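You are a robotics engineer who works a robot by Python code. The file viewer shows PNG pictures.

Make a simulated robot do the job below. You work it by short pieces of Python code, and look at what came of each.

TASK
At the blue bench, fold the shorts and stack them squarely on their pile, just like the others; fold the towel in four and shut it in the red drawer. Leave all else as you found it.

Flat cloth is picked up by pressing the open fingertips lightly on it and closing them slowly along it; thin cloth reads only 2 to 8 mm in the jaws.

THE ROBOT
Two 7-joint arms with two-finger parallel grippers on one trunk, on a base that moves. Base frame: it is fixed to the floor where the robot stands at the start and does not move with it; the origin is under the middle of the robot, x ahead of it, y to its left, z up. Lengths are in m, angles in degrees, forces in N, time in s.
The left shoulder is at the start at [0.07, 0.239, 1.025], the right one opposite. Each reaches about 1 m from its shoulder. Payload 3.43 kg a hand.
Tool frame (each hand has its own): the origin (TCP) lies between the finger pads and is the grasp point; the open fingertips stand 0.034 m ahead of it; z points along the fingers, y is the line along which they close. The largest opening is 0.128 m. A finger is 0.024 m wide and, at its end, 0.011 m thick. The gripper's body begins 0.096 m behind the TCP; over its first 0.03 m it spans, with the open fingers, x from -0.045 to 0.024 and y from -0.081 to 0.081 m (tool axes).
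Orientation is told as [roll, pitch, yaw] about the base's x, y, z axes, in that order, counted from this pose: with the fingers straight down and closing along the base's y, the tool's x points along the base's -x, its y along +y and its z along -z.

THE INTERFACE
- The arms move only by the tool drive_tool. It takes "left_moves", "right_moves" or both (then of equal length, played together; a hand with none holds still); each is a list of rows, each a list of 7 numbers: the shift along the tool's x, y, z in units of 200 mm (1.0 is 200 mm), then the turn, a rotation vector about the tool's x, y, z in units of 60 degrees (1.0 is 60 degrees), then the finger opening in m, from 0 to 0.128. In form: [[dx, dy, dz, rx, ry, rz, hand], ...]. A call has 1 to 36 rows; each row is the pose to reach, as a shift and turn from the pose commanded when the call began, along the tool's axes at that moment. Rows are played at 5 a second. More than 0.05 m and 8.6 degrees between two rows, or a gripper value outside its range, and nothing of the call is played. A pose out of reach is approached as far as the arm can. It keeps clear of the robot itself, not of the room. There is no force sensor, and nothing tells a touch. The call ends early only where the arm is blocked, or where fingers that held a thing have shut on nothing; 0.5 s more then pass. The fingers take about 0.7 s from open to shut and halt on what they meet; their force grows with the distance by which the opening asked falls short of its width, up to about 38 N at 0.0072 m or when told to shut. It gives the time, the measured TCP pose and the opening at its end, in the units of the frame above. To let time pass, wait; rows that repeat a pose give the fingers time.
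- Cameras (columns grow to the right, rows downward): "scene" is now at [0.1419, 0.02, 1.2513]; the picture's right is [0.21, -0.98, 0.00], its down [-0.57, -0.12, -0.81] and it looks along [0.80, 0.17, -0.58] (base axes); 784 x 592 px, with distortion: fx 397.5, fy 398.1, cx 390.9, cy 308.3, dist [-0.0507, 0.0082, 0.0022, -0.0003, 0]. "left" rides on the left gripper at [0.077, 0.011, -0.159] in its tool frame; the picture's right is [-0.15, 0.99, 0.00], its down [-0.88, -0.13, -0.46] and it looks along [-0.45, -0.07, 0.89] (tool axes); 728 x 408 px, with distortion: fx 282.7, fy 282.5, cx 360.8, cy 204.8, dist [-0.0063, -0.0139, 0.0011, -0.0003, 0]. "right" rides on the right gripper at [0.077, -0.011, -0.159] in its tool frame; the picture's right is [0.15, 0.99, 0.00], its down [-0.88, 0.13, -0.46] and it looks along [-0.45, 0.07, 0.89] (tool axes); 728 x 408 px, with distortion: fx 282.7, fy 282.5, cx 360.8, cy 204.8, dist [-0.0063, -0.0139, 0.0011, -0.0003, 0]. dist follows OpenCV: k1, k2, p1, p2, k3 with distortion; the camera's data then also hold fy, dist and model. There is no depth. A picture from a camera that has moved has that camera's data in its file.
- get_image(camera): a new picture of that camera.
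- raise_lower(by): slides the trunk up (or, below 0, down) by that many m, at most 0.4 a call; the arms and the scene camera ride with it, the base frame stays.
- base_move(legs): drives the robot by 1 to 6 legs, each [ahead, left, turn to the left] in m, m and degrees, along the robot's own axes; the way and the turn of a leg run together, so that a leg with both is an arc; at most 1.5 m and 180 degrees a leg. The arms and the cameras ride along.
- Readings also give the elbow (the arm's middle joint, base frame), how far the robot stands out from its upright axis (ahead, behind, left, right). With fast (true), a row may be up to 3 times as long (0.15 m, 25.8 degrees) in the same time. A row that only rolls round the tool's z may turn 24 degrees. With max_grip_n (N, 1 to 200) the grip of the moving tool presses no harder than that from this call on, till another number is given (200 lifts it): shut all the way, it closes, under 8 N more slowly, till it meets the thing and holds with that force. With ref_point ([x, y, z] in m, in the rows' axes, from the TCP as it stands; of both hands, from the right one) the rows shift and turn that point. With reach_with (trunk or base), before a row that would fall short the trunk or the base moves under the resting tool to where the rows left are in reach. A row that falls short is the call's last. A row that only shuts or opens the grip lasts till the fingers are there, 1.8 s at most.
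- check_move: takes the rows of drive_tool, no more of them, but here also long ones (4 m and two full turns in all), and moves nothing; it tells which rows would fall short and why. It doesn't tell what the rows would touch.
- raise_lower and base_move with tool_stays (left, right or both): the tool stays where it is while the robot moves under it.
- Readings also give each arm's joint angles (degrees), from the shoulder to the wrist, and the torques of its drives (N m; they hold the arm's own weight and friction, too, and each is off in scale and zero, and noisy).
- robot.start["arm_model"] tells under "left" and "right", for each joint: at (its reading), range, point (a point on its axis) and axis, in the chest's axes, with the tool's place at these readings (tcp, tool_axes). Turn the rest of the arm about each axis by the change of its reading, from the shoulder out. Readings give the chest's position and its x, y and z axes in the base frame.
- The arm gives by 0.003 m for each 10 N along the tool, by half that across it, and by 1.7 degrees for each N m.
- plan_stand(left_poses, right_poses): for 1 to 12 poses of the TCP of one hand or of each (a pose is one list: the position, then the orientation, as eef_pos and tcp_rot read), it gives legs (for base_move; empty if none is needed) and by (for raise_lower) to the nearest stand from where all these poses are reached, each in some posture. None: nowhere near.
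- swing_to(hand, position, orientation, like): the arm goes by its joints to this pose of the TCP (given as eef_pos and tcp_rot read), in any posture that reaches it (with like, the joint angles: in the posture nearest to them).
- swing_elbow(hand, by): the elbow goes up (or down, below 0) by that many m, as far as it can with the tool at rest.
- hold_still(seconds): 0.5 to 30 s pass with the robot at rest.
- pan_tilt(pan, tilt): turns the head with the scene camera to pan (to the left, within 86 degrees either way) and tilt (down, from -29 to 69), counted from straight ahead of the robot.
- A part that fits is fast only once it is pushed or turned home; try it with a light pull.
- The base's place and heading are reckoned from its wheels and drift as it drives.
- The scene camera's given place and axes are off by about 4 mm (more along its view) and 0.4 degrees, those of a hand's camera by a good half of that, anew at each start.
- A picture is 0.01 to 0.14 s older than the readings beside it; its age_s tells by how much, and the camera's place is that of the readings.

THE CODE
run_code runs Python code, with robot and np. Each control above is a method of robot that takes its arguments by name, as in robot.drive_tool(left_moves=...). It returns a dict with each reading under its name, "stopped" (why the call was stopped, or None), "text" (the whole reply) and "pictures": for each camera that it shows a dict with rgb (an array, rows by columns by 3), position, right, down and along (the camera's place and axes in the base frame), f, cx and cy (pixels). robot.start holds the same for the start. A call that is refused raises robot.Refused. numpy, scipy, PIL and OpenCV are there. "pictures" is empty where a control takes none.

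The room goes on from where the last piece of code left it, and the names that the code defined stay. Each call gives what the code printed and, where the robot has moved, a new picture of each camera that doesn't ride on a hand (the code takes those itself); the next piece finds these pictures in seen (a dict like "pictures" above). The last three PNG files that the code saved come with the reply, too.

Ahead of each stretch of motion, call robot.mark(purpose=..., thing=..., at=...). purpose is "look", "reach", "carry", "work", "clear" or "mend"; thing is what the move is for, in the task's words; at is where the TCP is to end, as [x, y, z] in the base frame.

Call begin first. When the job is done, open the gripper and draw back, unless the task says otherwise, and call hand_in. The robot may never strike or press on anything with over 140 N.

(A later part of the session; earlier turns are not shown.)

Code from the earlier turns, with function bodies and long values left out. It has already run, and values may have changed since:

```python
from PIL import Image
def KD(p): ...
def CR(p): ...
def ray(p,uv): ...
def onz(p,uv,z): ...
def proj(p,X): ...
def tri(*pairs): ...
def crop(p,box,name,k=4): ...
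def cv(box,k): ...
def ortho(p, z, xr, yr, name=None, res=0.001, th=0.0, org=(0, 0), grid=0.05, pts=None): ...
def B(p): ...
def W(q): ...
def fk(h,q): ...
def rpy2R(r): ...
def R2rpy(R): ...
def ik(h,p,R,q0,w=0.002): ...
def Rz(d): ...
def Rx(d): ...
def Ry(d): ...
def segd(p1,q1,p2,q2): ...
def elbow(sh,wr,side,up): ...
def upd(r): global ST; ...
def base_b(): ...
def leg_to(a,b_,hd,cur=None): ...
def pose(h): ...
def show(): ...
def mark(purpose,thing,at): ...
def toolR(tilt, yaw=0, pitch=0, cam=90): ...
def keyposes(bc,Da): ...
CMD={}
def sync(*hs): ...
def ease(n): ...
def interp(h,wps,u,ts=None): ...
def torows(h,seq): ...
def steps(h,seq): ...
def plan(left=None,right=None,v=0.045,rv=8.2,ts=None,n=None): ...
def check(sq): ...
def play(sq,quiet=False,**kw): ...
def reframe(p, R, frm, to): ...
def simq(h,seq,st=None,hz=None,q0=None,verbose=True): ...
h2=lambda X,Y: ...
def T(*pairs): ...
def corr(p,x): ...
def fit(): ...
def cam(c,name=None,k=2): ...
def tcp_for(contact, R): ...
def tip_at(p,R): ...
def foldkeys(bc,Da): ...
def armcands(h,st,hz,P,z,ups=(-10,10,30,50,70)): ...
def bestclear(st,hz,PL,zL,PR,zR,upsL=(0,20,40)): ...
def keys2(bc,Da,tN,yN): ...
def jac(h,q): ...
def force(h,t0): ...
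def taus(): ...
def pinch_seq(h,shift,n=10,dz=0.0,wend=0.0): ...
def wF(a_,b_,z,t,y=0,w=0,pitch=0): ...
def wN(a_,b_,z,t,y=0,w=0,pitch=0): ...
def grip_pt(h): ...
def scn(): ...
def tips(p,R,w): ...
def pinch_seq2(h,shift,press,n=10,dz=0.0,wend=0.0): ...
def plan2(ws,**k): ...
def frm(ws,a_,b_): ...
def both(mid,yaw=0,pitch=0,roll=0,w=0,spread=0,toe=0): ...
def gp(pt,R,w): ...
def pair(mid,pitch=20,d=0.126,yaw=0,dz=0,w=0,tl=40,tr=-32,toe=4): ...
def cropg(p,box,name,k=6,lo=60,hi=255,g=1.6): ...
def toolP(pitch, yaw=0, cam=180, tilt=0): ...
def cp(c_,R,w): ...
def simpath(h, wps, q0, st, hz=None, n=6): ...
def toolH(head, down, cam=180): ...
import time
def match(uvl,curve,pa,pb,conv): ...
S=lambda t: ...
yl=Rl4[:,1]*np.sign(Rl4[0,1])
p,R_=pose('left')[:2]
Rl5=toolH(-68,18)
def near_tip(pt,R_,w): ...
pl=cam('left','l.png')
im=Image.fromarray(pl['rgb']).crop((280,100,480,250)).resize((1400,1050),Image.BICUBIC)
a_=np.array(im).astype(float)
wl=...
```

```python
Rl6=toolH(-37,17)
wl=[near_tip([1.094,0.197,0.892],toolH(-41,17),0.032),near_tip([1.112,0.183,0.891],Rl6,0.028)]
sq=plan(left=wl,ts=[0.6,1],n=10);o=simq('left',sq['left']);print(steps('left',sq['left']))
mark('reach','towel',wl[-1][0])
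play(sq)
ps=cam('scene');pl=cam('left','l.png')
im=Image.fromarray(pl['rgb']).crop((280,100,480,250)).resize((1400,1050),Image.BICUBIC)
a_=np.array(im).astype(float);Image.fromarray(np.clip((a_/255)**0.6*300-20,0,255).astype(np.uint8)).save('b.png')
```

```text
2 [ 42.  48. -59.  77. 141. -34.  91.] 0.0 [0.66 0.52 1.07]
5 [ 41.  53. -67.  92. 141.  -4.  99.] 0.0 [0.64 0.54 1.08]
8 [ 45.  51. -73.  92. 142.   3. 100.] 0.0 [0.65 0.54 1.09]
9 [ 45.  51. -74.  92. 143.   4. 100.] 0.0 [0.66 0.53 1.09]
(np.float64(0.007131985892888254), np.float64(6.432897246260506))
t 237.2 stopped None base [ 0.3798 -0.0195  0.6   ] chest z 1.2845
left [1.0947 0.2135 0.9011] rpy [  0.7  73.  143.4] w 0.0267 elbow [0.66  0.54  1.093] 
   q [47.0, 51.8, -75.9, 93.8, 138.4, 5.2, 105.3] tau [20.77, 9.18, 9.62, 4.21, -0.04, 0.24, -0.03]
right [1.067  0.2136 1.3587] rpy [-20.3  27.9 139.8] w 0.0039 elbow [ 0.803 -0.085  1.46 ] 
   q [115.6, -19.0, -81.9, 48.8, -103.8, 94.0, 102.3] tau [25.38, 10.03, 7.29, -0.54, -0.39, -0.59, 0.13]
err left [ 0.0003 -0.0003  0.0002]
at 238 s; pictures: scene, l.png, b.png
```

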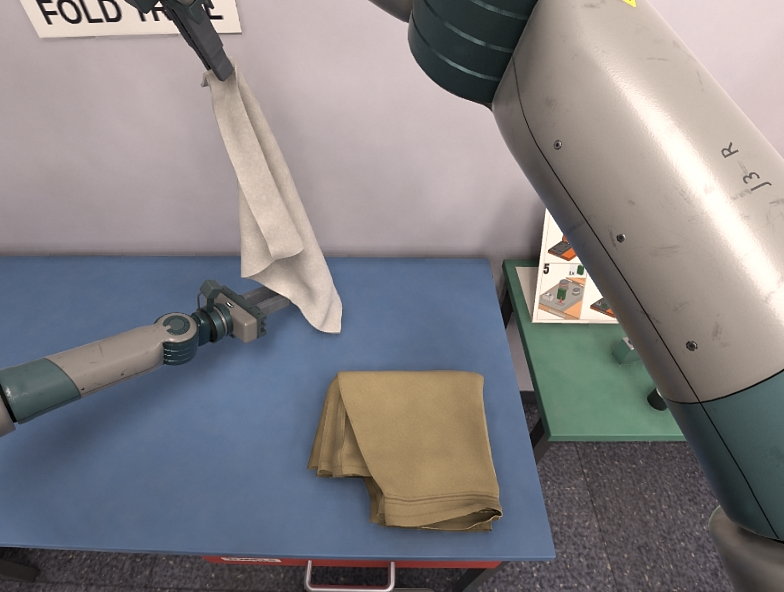

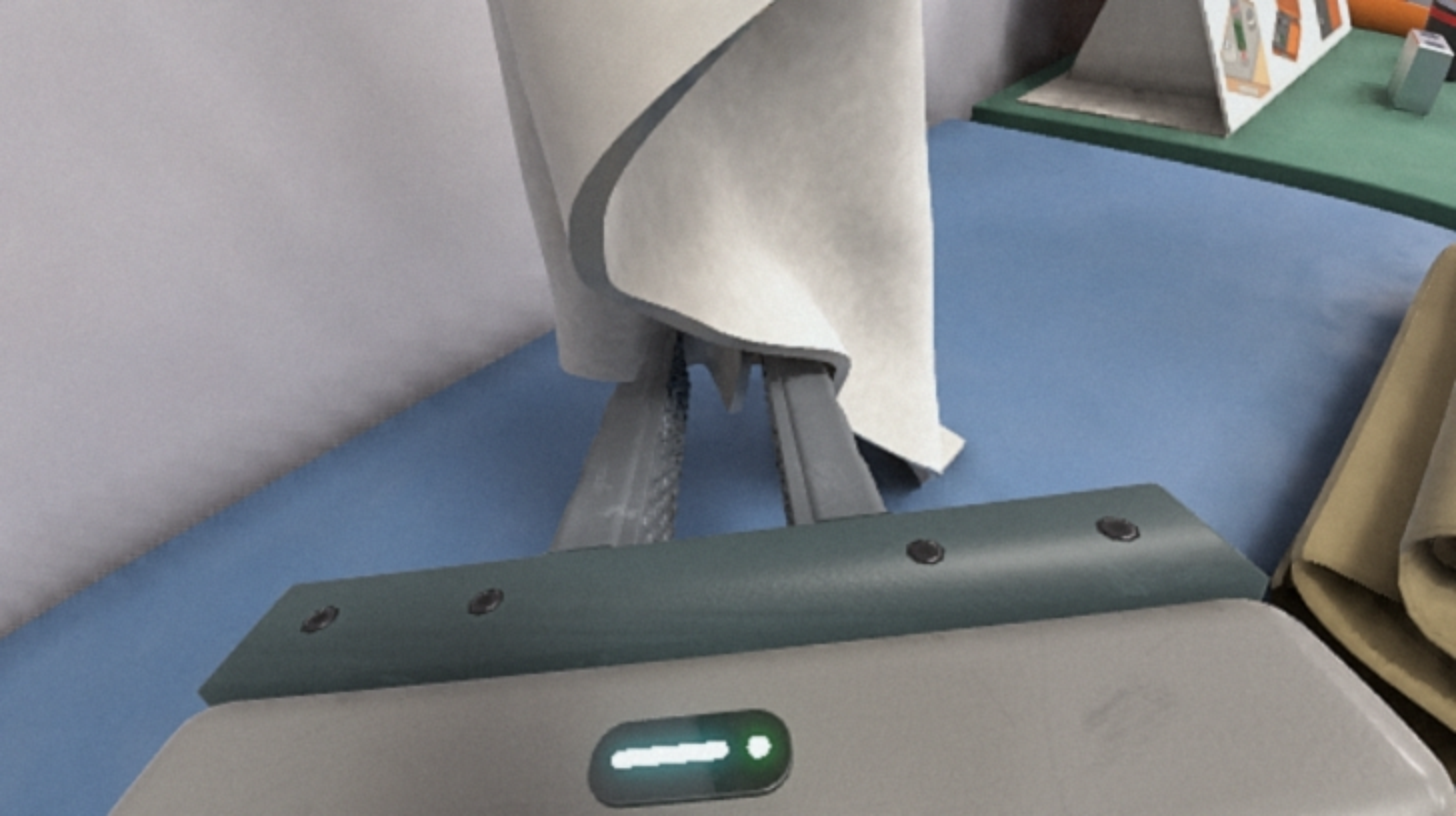

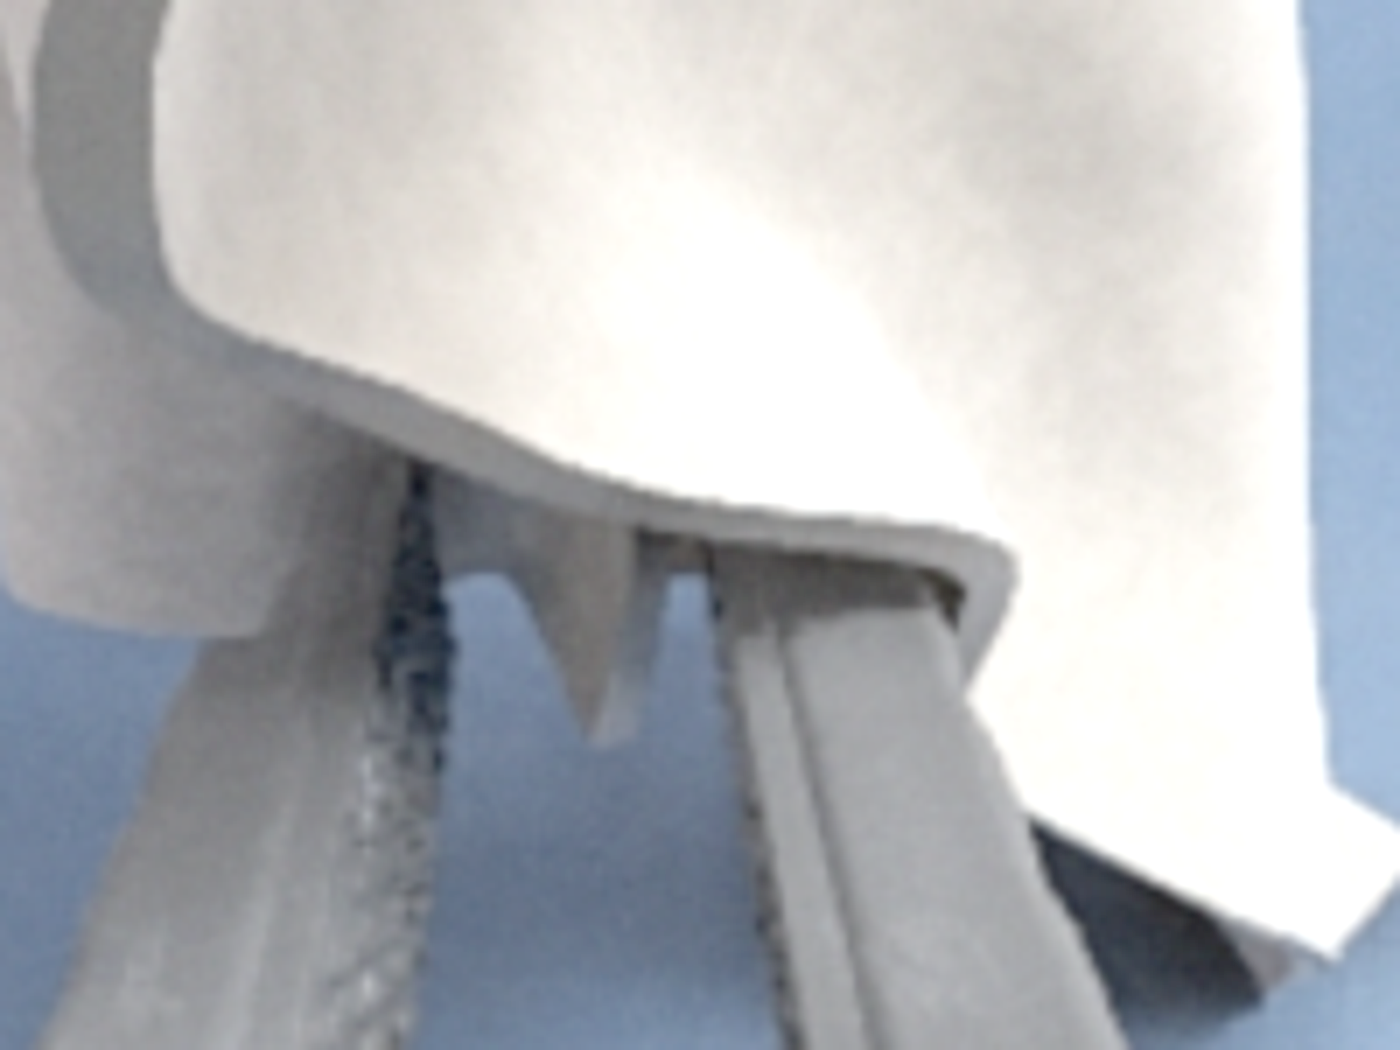

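```python
X=B(onz(pl,h2(732,412),0.879));p0,R_,_=CMD['left'];print(X.round(3),'depth',(p0+0.034*R_[:,2]-X)@R_[:,2])
dv=R_[:,2]
wl=[(p0+0.004*dv+[0,0,0.002],R_,0.016),(p0+0.011*dv+[0,0,0.005],R_,0.012),(p0+0.011*dv+[0,0,0.005],R_,0.0)]
sq=plan(left=wl,ts=[0.35,0.75,1],n=6);sq['left'].append(list(sq['left'][-1]))
play(sq)
pl=cam('left','l.png')
```

```text
[1.107 0.204 0.879] depth 0.012620015518530274
t 240.7 stopped None base [ 0.3798 -0.0195  0.6   ] chest z 1.2845
left [1.1029 0.2071 0.9028] rpy [  0.9  72.9 144.1] w 0.003 elbow [0.67  0.535 1.097] 
   q [49.3, 50.9, -78.4, 93.2, 139.6, 6.5, 105.5] tau [21.19, 9.41, 10.39, 3.97, -0.04, 0.31, -0.02]
right [1.067  0.2136 1.3587] rpy [-20.3  27.9 139.8] w 0.0039 elbow [ 0.803 -0.085  1.46 ] 
   q [115.6, -19.0, -81.9, 48.8, -103.8, 94.0, 102.3] tau [24.59, 10.32, 7.18, -0.48, -0.43, -0.62, 0.14]
err left [ 0.     -0.0003  0.0001]
at 241 s; pictures: scene, l.png
```

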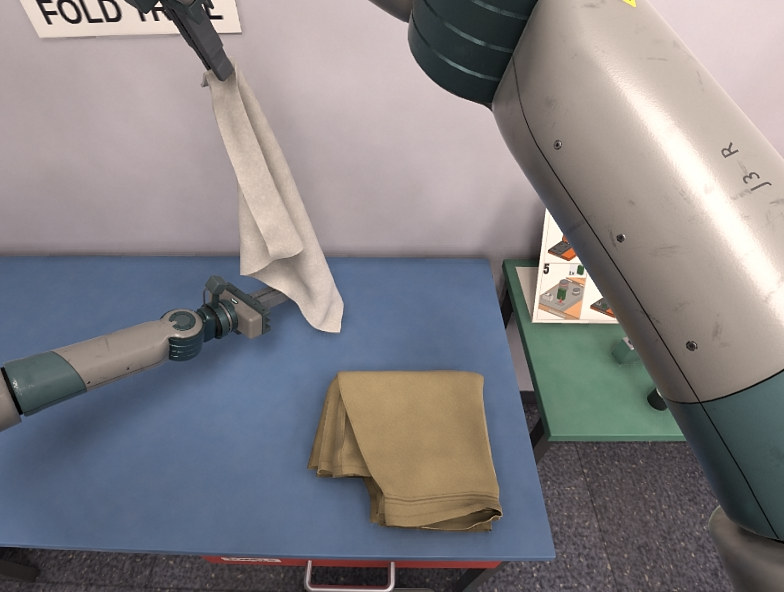

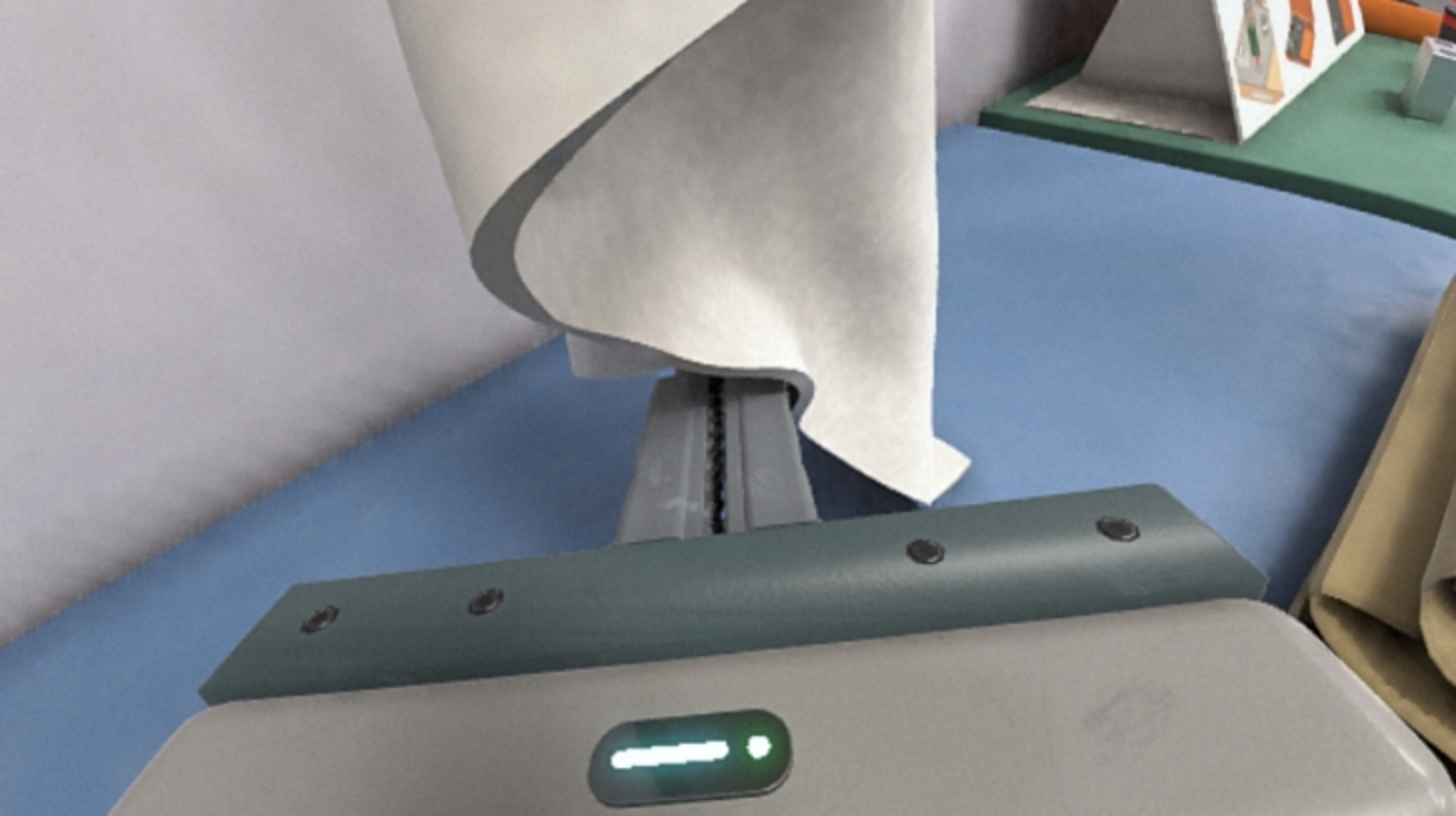

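```python
def simpair(sq,st=None,q0=None,hz=None):
    out={}
    for h in sq:
        o=simq(h,sq[h],st=st,hz=hz,q0=None if q0 is None else q0[h],verbose=False);Q=np.array([x[0] for x in o]);out[h]=Q[-1]
        print(h,'n',len(o),'err',round(max(x[1] for x in o),4),'end',Q[-1].round(0),'\n   min',Q.min(0).round(0),'max',Q.max(0).round(0),'maxstep',np.abs(np.diff(Q,axis=0)).max(0).round(0),'elbow',o[-1][2].round(2),'elb b max',round(max(x[2][1] for x in o),2))
    if len(sq)==2:
        d=[np.linalg.norm(l[0]+0.028*l[1][:,2]-r[0]-0.028*r[1][:,2]) for l,r in zip(sq['left'],sq['right'])];print('dist',np.round(d[::2],3),round(d[-1],3))
    return out
YW=-9.4
wl=[gp([1.09,0.29,0.93],toolH(-60,24),0),gp([1.01,0.46,1.06],toolH(-78,52),0),gp([0.92,0.54,1.25],Rz(YW)@toolR(-8,0,40,cam=90),0)]
wr=[gp([1.05,0.19,1.335],toolP(28,-15,tilt=-15),0),gp([0.96,0.17,1.32],toolP(27,38,tilt=12),0),gp([0.85,0.12,1.25],Rz(YW)@toolR(-25,0,40,cam=-90),0)]
sq=plan(left=wl,right=wr,ts=[0.24,0.62,1],rv=7)
qq=simpair(sq);check(sq)
```

```text
left n 25 err 0.0 end [ 93.  90. -65. 116.  83. -79. 109.] 
   min [ 46.  51. -75.  70.  83. -83.  96.] max [ 93.  90. -65. 116. 142.   2. 110.] maxstep [3. 3. 3. 6. 5. 9. 2.] elbow [0.47 0.65 1.3 ] elb b max 0.65
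right n 25 err 0.0 end [ 115.    5.  -84.  128. -111.   89.   37.] 
   min [ 113.  -20.  -84.   46. -111.   89.   37.] max [115.   5. -78. 128. -95.  95.  99.] maxstep [0. 2. 1. 5. 2. 1. 4.] elbow [ 0.84 -0.26  1.47] elb b max -0.08
dist [0.442 0.436 0.427 0.418 0.411 0.403 0.398 0.393 0.391 0.394 0.403 0.418
 0.426] 0.426
25 rows: every row is in reach
at 242 s; pictures: scene
```

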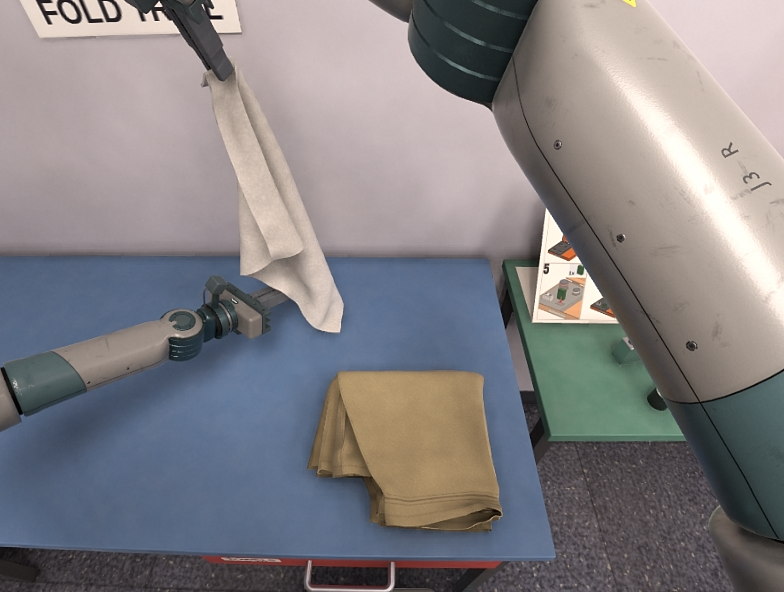

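```python
mark('work','towel',wl[-1][0])
play(sq)
time.sleep(1.5)
ps=cam('scene','s.png');pl=cam('left','l.png');pr=cam('right','r.png')
```

```text
t 247.2 stopped None base [ 0.3798 -0.0195  0.6   ] chest z 1.2854
left [0.9016 0.5387 1.2711] rpy [-40.3  -6.   86. ] w 0.0028 elbow [0.468 0.649 1.301] 
   q [90.6, 90.3, -61.7, 117.6, 83.1, -80.1, 110.6] tau [9.47, -0.44, 9.97, -1.02, -0.28, 0.78, -0.06]
right [0.8322 0.1114 1.2697] rpy [ 42.7  18.7 -82.9] w 0.0039 elbow [ 0.839 -0.261  1.472] 
   q [115.2, 5.3, -83.0, 129.0, -110.2, 89.5, 38.2] tau [19.15, 6.16, 8.95, -1.66, -0.59, -0.13, 0.03]
err left [-0.0002 -0.0003 -0.0001]
err right [0.0003 0.0005 0.0003]
at 249 s; pictures: scene, s.png, l.png, r.png
```

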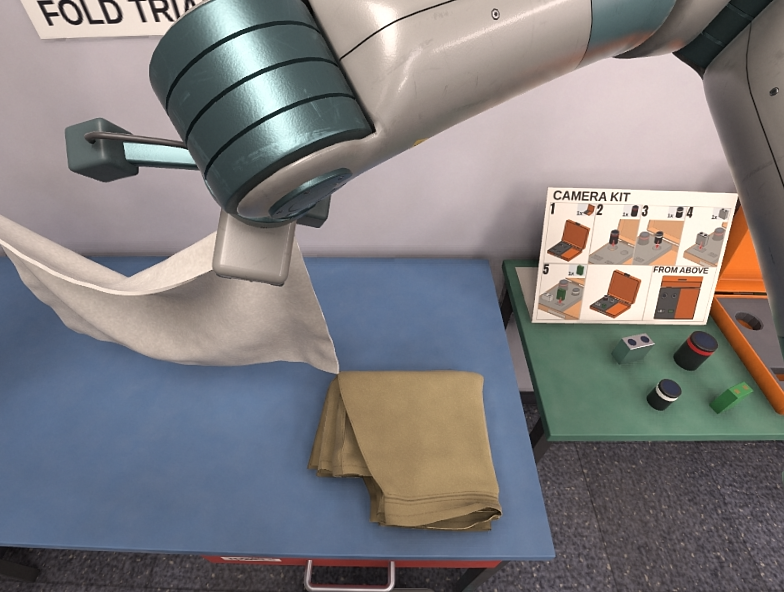

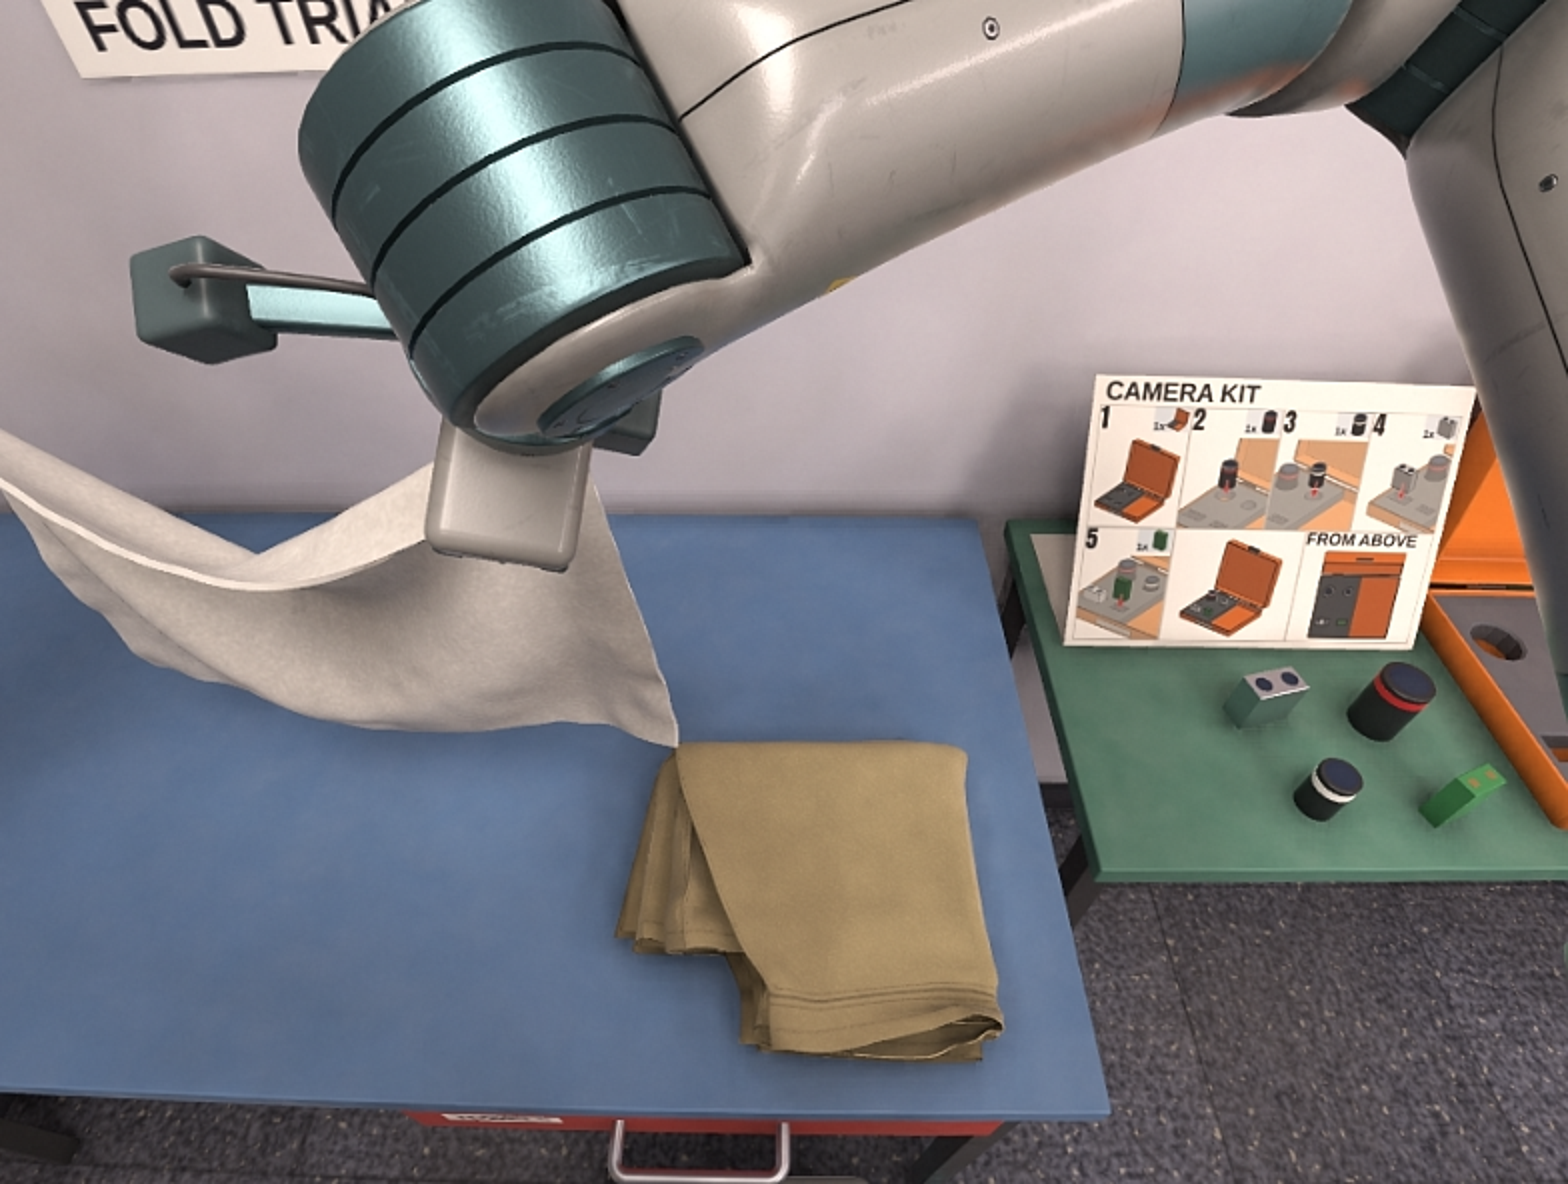

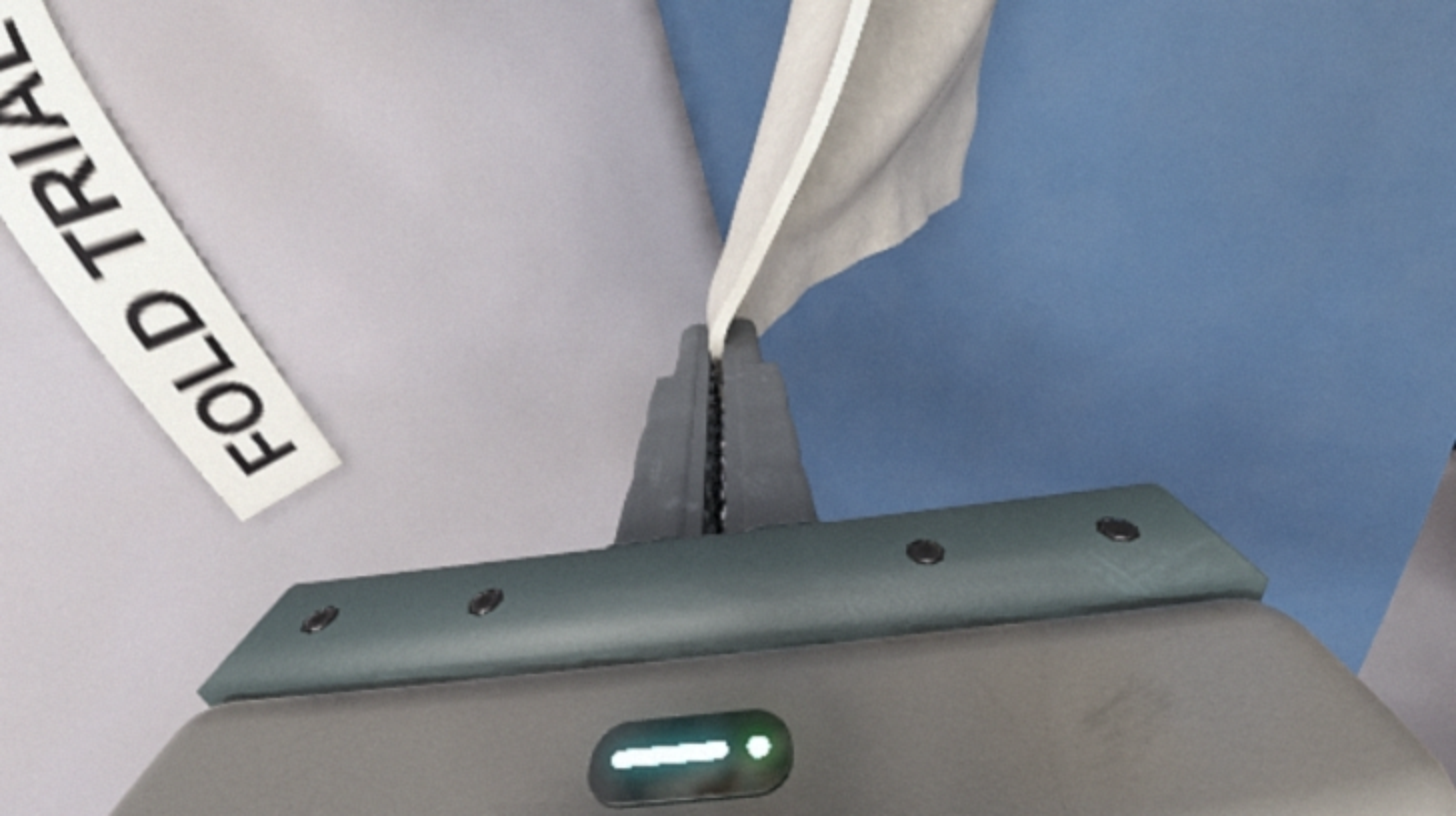

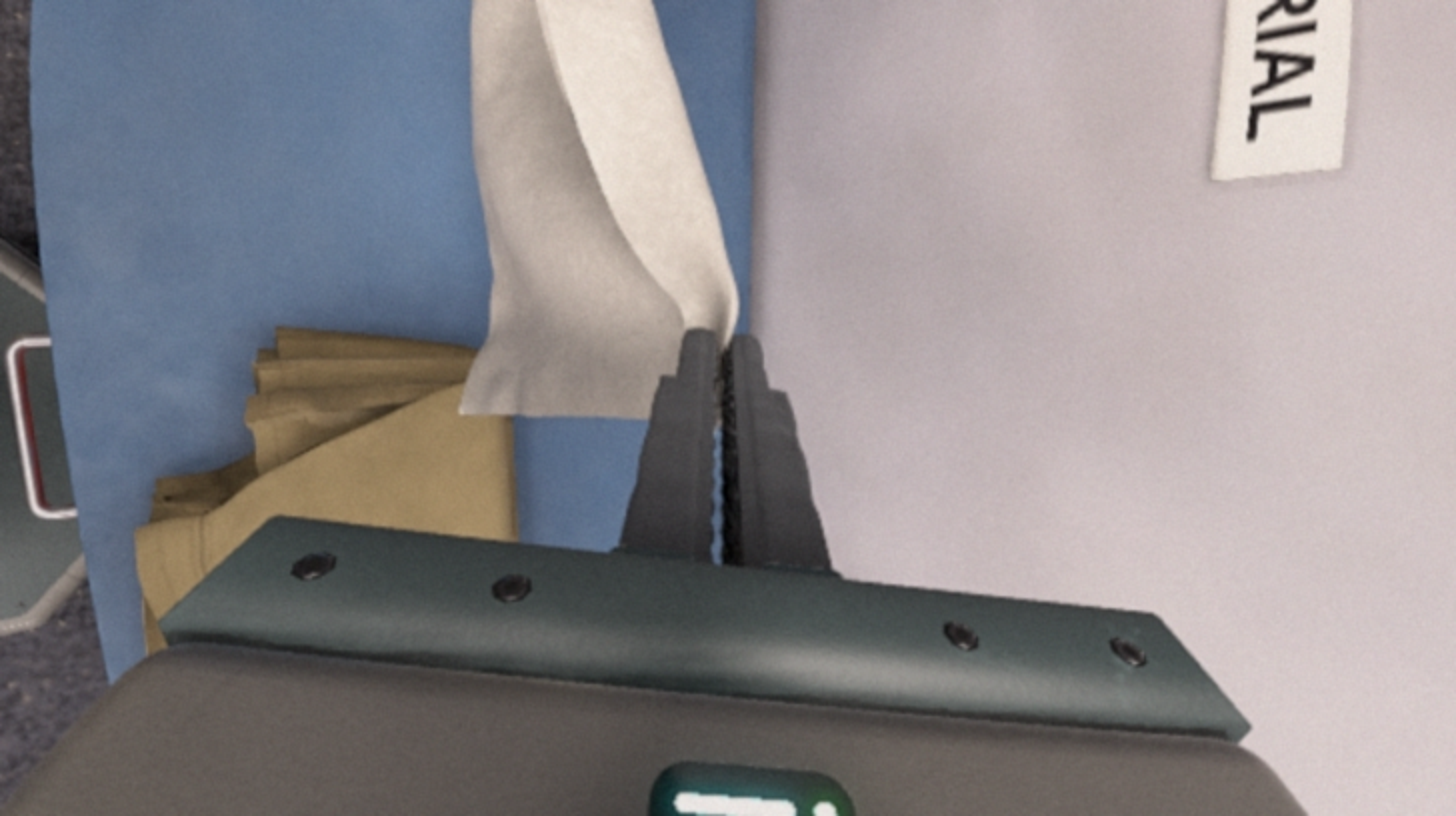

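```python
ps=cam('scene');pl=cam('left');pr=cam('right')
gl,gr=grip_pt('left'),grip_pt('right');print(gl,gr,np.linalg.norm(gl-gr))
print('c3',T((ps,h2(677,746)),(pr,h2(459,413))))
hem=np.array([(0,482),(60,522),(130,558),(200,580),(260,588),(330,577),(390,557),(428,540)],float)
for uv in [(540,5),(565,90),(600,185),(640,260)]:print('r',uv,match(h2(*uv),hem,pr,ps,h2))
for uv in [(862,5),(835,90),(800,170)]:print('l',uv,match(h2(*uv),hem,pl,ps,h2))
bot=np.array([(130,650),(180,675),(220,682),(300,712),(380,730),(470,732),(560,720),(620,728),(677,746)],float)
print('c2',match(h2(960,197),bot,pl,ps,h2))
for uv in [(472,20),(475,150),(492,270)]:print('rb',uv,match(h2(*uv),bot,pr,ps,h2))
crop(ps,(0,200,400,400),'a.png',4)
```

```text
[0.9198 0.5397 1.2499] [0.8503 0.1203 1.2502] 0.42509097460654144
c3 (array([0.8545, 0.0657, 0.9662]), [0.0005, 0.0005])
r (540, 5) (array([0.8195, 0.2503, 1.1835]), [0.0001, 0.0001])
r (565, 90) (array([0.827 , 0.2209, 1.1878]), [0.0003, 0.0003])
r (600, 185) (array([0.8348, 0.1861, 1.1987]), [0.0002, 0.0002])
r (640, 260) (array([0.8211, 0.1617, 1.2268]), [0.0124, 0.0124])
l (862, 5) (array([0.9646, 0.4354, 1.0282]), [0.0, 0.0])
l (835, 90) (array([1.0297, 0.4765, 0.961 ]), [0.0004, 0.0004])
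l (800, 170) (array([1.1526, 0.5472, 0.8448]), [0.0004, 0.0004])
c2 (array([0.942 , 0.5621, 0.9672]), [0.0, 0.0])
rb (472, 20) (array([0.8799, 0.3466, 0.9538]), [0.0002, 0.0002])
rb (475, 150) (array([0.8841, 0.2625, 0.9379]), [0.0008, 0.0008])
rb (492, 270) (array([0.8895, 0.1726, 0.9486]), [0.0003, 0.0003])
at 249 s; pictures: a.png
```

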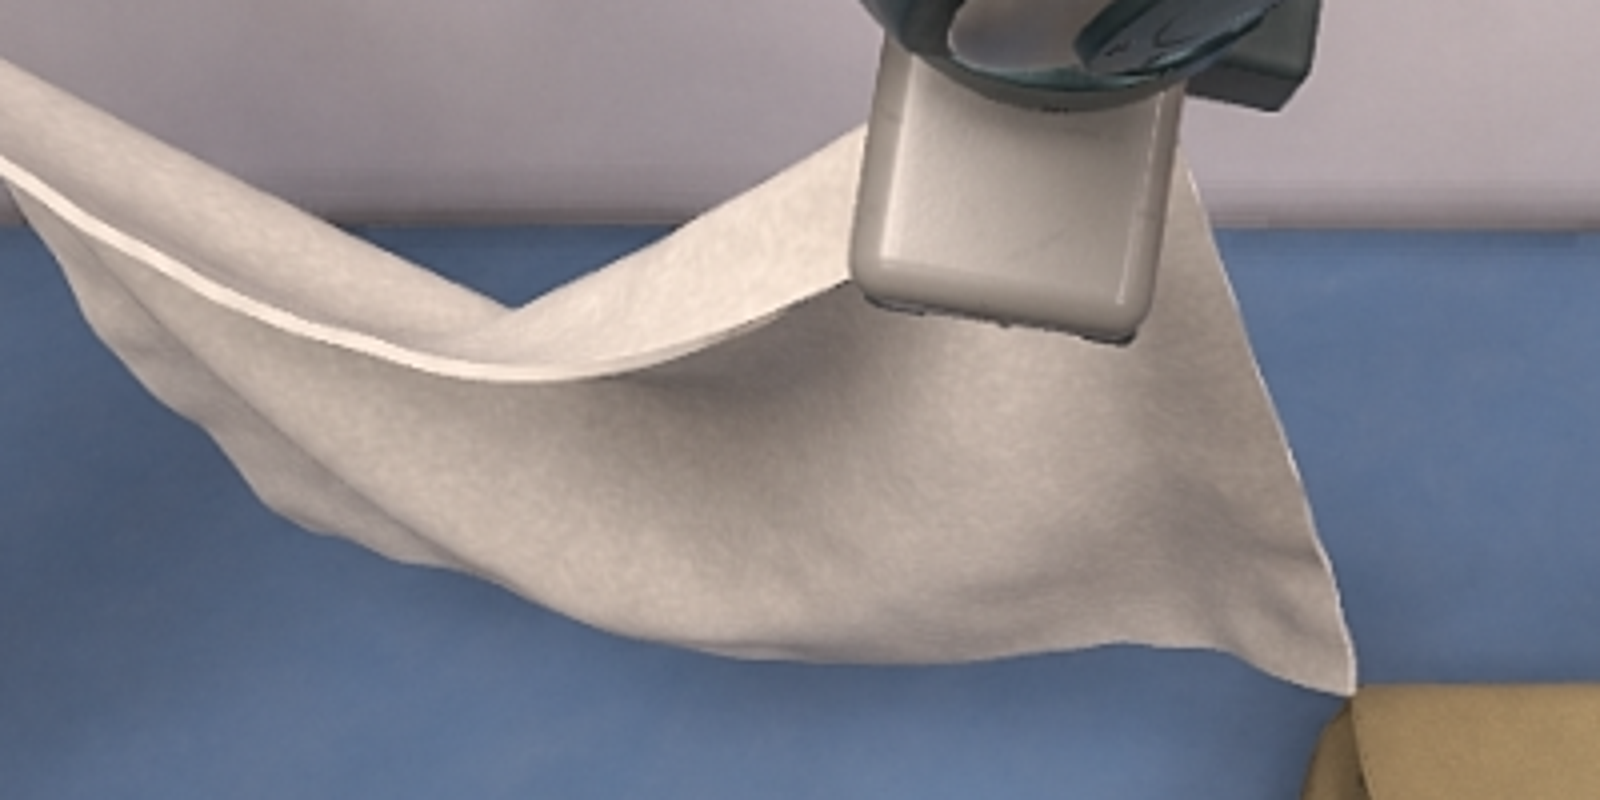

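```python
mark('carry','towel',[0.56,0.66,1.27])
lg=leg_to(0.14,0.01,12);print(lg)
r=upd(robot.base_move(legs=[lg]));sync();show()
r=upd(robot.pan_tilt(pan=22,tilt=52))
ps=cam('scene','s.png')
print(grip_pt('left'),grip_pt('right'))
```

```text
[-0.23546123783978634, 0.05571569360636475, 11.399999999999999]
t 251.8 stopped None base [ 0.1358  0.0076 12.1   ] chest z 1.2854
left [0.5398 0.6595 1.2711] rpy [-40.2  -6.2  97.5] w 0.0028 elbow [0.092 0.68  1.301] 
   q [90.6, 90.2, -61.7, 117.5, 83.1, -80.2, 110.3] tau [10.18, 0.26, 10.33, -0.69, -0.3, 0.95, -0.05]
right [0.5576 0.2269 1.2695] rpy [ 42.7  18.7 -71.4] w 0.0039 elbow [ 0.639 -0.136  1.472] 
   q [115.2, 5.3, -83.0, 129.0, -110.2, 89.5, 38.2] tau [19.69, 5.27, 9.3, -1.07, -0.49, -0.11, 0.02]
[0.5565 0.6644 1.2502] [0.5727 0.2395 1.2502]
at 254 s; pictures: scene, s.png
```

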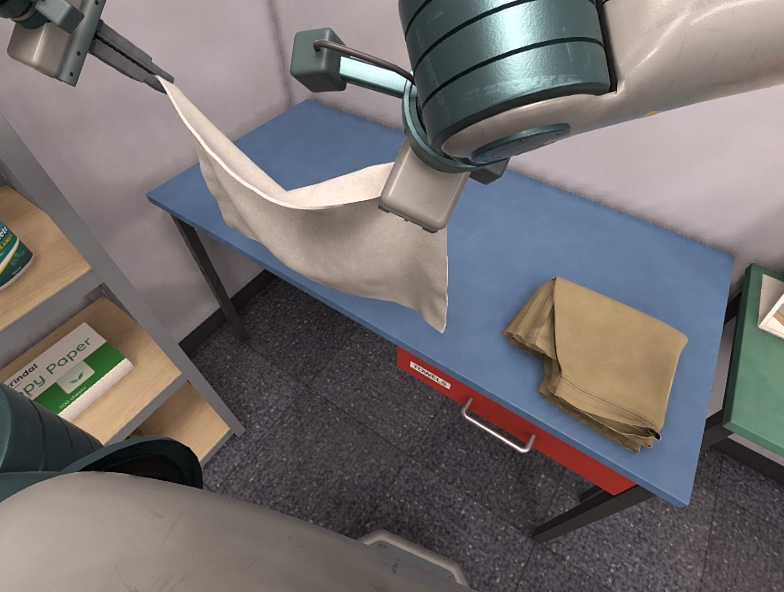

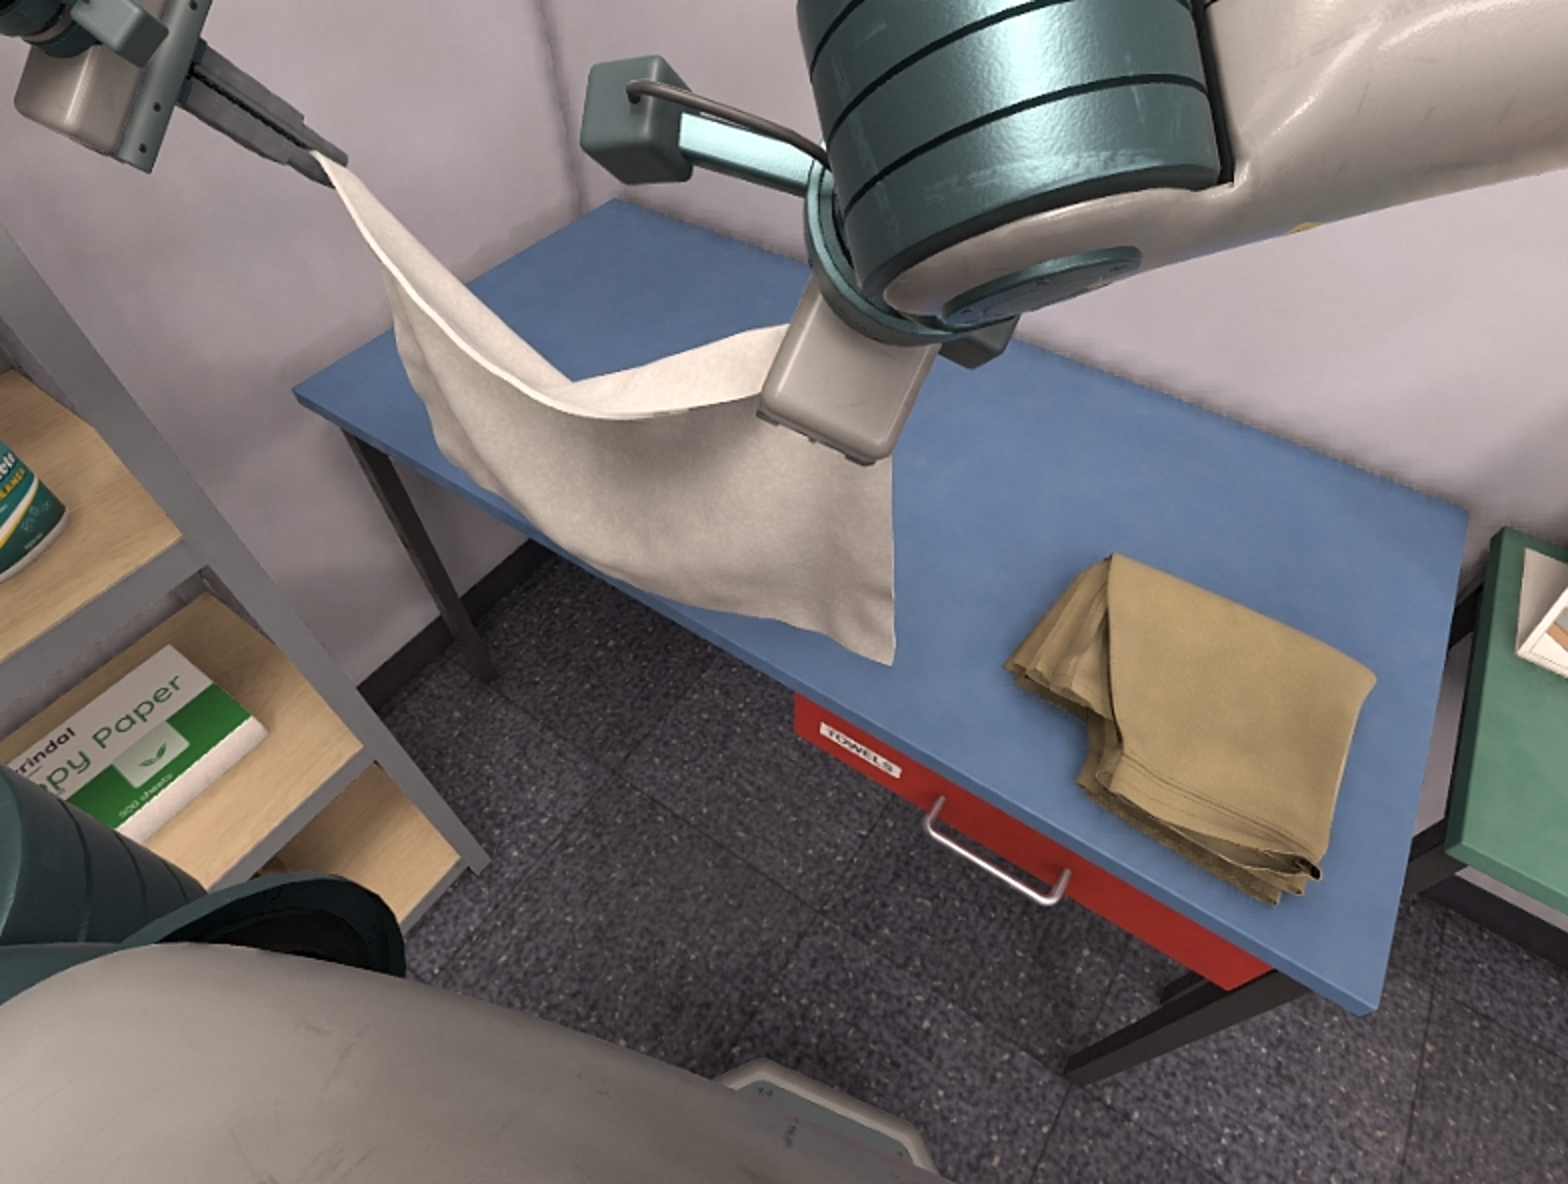

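```python
for uv in [(1375,1008),(1100,851),(795,677),(294,391),(1468,510)]:print(uv,B(onz(ps,h2(*uv),0.8)).round(3))
def two(a,z,pit,bl=0.647,br=0.185,tl=-8,tr=-22,da=0,dz=0,w=0):
    return {'left':gp([a+da,bl,z+dz],toolR(tl,0,pit,cam=90),w),'right':gp([a,br,z],toolR(tr,0,pit,cam=-90),w)}
ws=[two(0.565,1.05,15),two(0.60,0.96,0),two(0.70,0.915,-10),two(0.80,0.905,-10)]
sq=plan2(ws)
qq=simpair(sq)
```

```text
(1375, 1008) [ 0.634 -0.275  0.8  ]
(1100, 851) [ 0.634 -0.033  0.8  ]
(795, 677) [0.632 0.298 0.8  ]
(294, 391) [0.629 1.157 0.8  ]
(1468, 510) [ 1.335 -0.274  0.8  ]
left n 16 err 0.0178 end [ 80.  19. -84.  10.  75. -86.  69.] 
   min [ 75.  19. -84.  10.  75. -93.  69.] max [ 89.  89. -63. 116.  82. -80. 110.] maxstep [ 2. 10.  2. 21.  1.  3. 10.] elbow [0.53 0.45 1.22] elb b max 0.68
right n 16 err 0.0 end [ 77.  14. -88.  66. -82.  68. -28.] 
   min [  77.    6.  -95.   66. -114.   62.  -28.] max [113.  21. -84. 132. -82.  88.  40.] maxstep [ 5.  2.  2. 10.  7.  5. 11.] elbow [ 0.67 -0.2   1.19] elb b max -0.14
dist [0.428 0.442 0.457 0.462 0.462 0.462 0.462 0.462] 0.462
at 254 s; pictures: none, as the robot has not moved
```

```python
ws=[two(0.565,1.08,25,bl=0.648,br=0.195,tl=-10),two(0.575,0.98,15,bl=0.645,br=0.186,tl=-10),two(0.67,0.915,12,bl=0.645,br=0.186,tl=-10),two(0.79,0.895,18,bl=0.645,br=0.186,tl=-12)]
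sq=plan2(ws,v=0.034)
qq=simpair(sq)
mark('work','towel',ws[-1]['right'][0])
play(sq)
time.sleep(1)
ps=cam('scene','s.png');pl=cam('left','l.png');pr=cam('right','r.png')
```

```text
left n 20 err 0.0 end [ 72.  48. -81.  69.  65. -66. 105.] 
   min [ 71.  48. -81.  69.  65. -79. 105.] max [ 89.  89. -63. 118.  82. -66. 114.] maxstep [2. 5. 2. 6. 2. 2. 2.] elbow [0.38 0.61 1.2 ] elb b max 0.68
right n 20 err 0.0 end [  83.   19. -105.   94. -119.   52.    5.] 
   min [  83.    6. -105.   94. -125.   52.    5.] max [ 114.   20.  -84.  133. -111.   88.   44.] maxstep [3. 2. 2. 5. 2. 4. 6.] elbow [ 0.68 -0.23  1.23] elb b max -0.14
dist [0.427 0.434 0.445 0.452 0.457 0.459 0.459 0.459 0.459 0.459] 0.459
t 259.7 stopped None base [ 0.1358  0.0077 12.1   ] chest z 1.2865
left [0.7808 0.639  0.9216] rpy [-18.4 -11.4  93.7] w 0.0028 elbow [0.372 0.617 1.199] 
   q [72.0, 49.9, -81.2, 73.0, 63.9, -66.9, 107.0] tau [26.63, 5.27, 10.33, 2.03, -0.3, 0.38, 0.0]
right [0.7815 0.1759 0.92  ] rpy [ 19.3  20.9 -82.9] w 0.0039 elbow [ 0.684 -0.237  1.231] 
   q [83.4, 19.8, -105.2, 96.7, -120.5, 52.8, 7.9] tau [26.41, 2.52, 10.93, 2.3, -0.17, -0.78, 0.07]
err left [-0.0008 -0.0001  0.0006]
err right [-0.0005  0.0004  0.0003]
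at 262 s; pictures: scene, s.png, l.png, r.png
```

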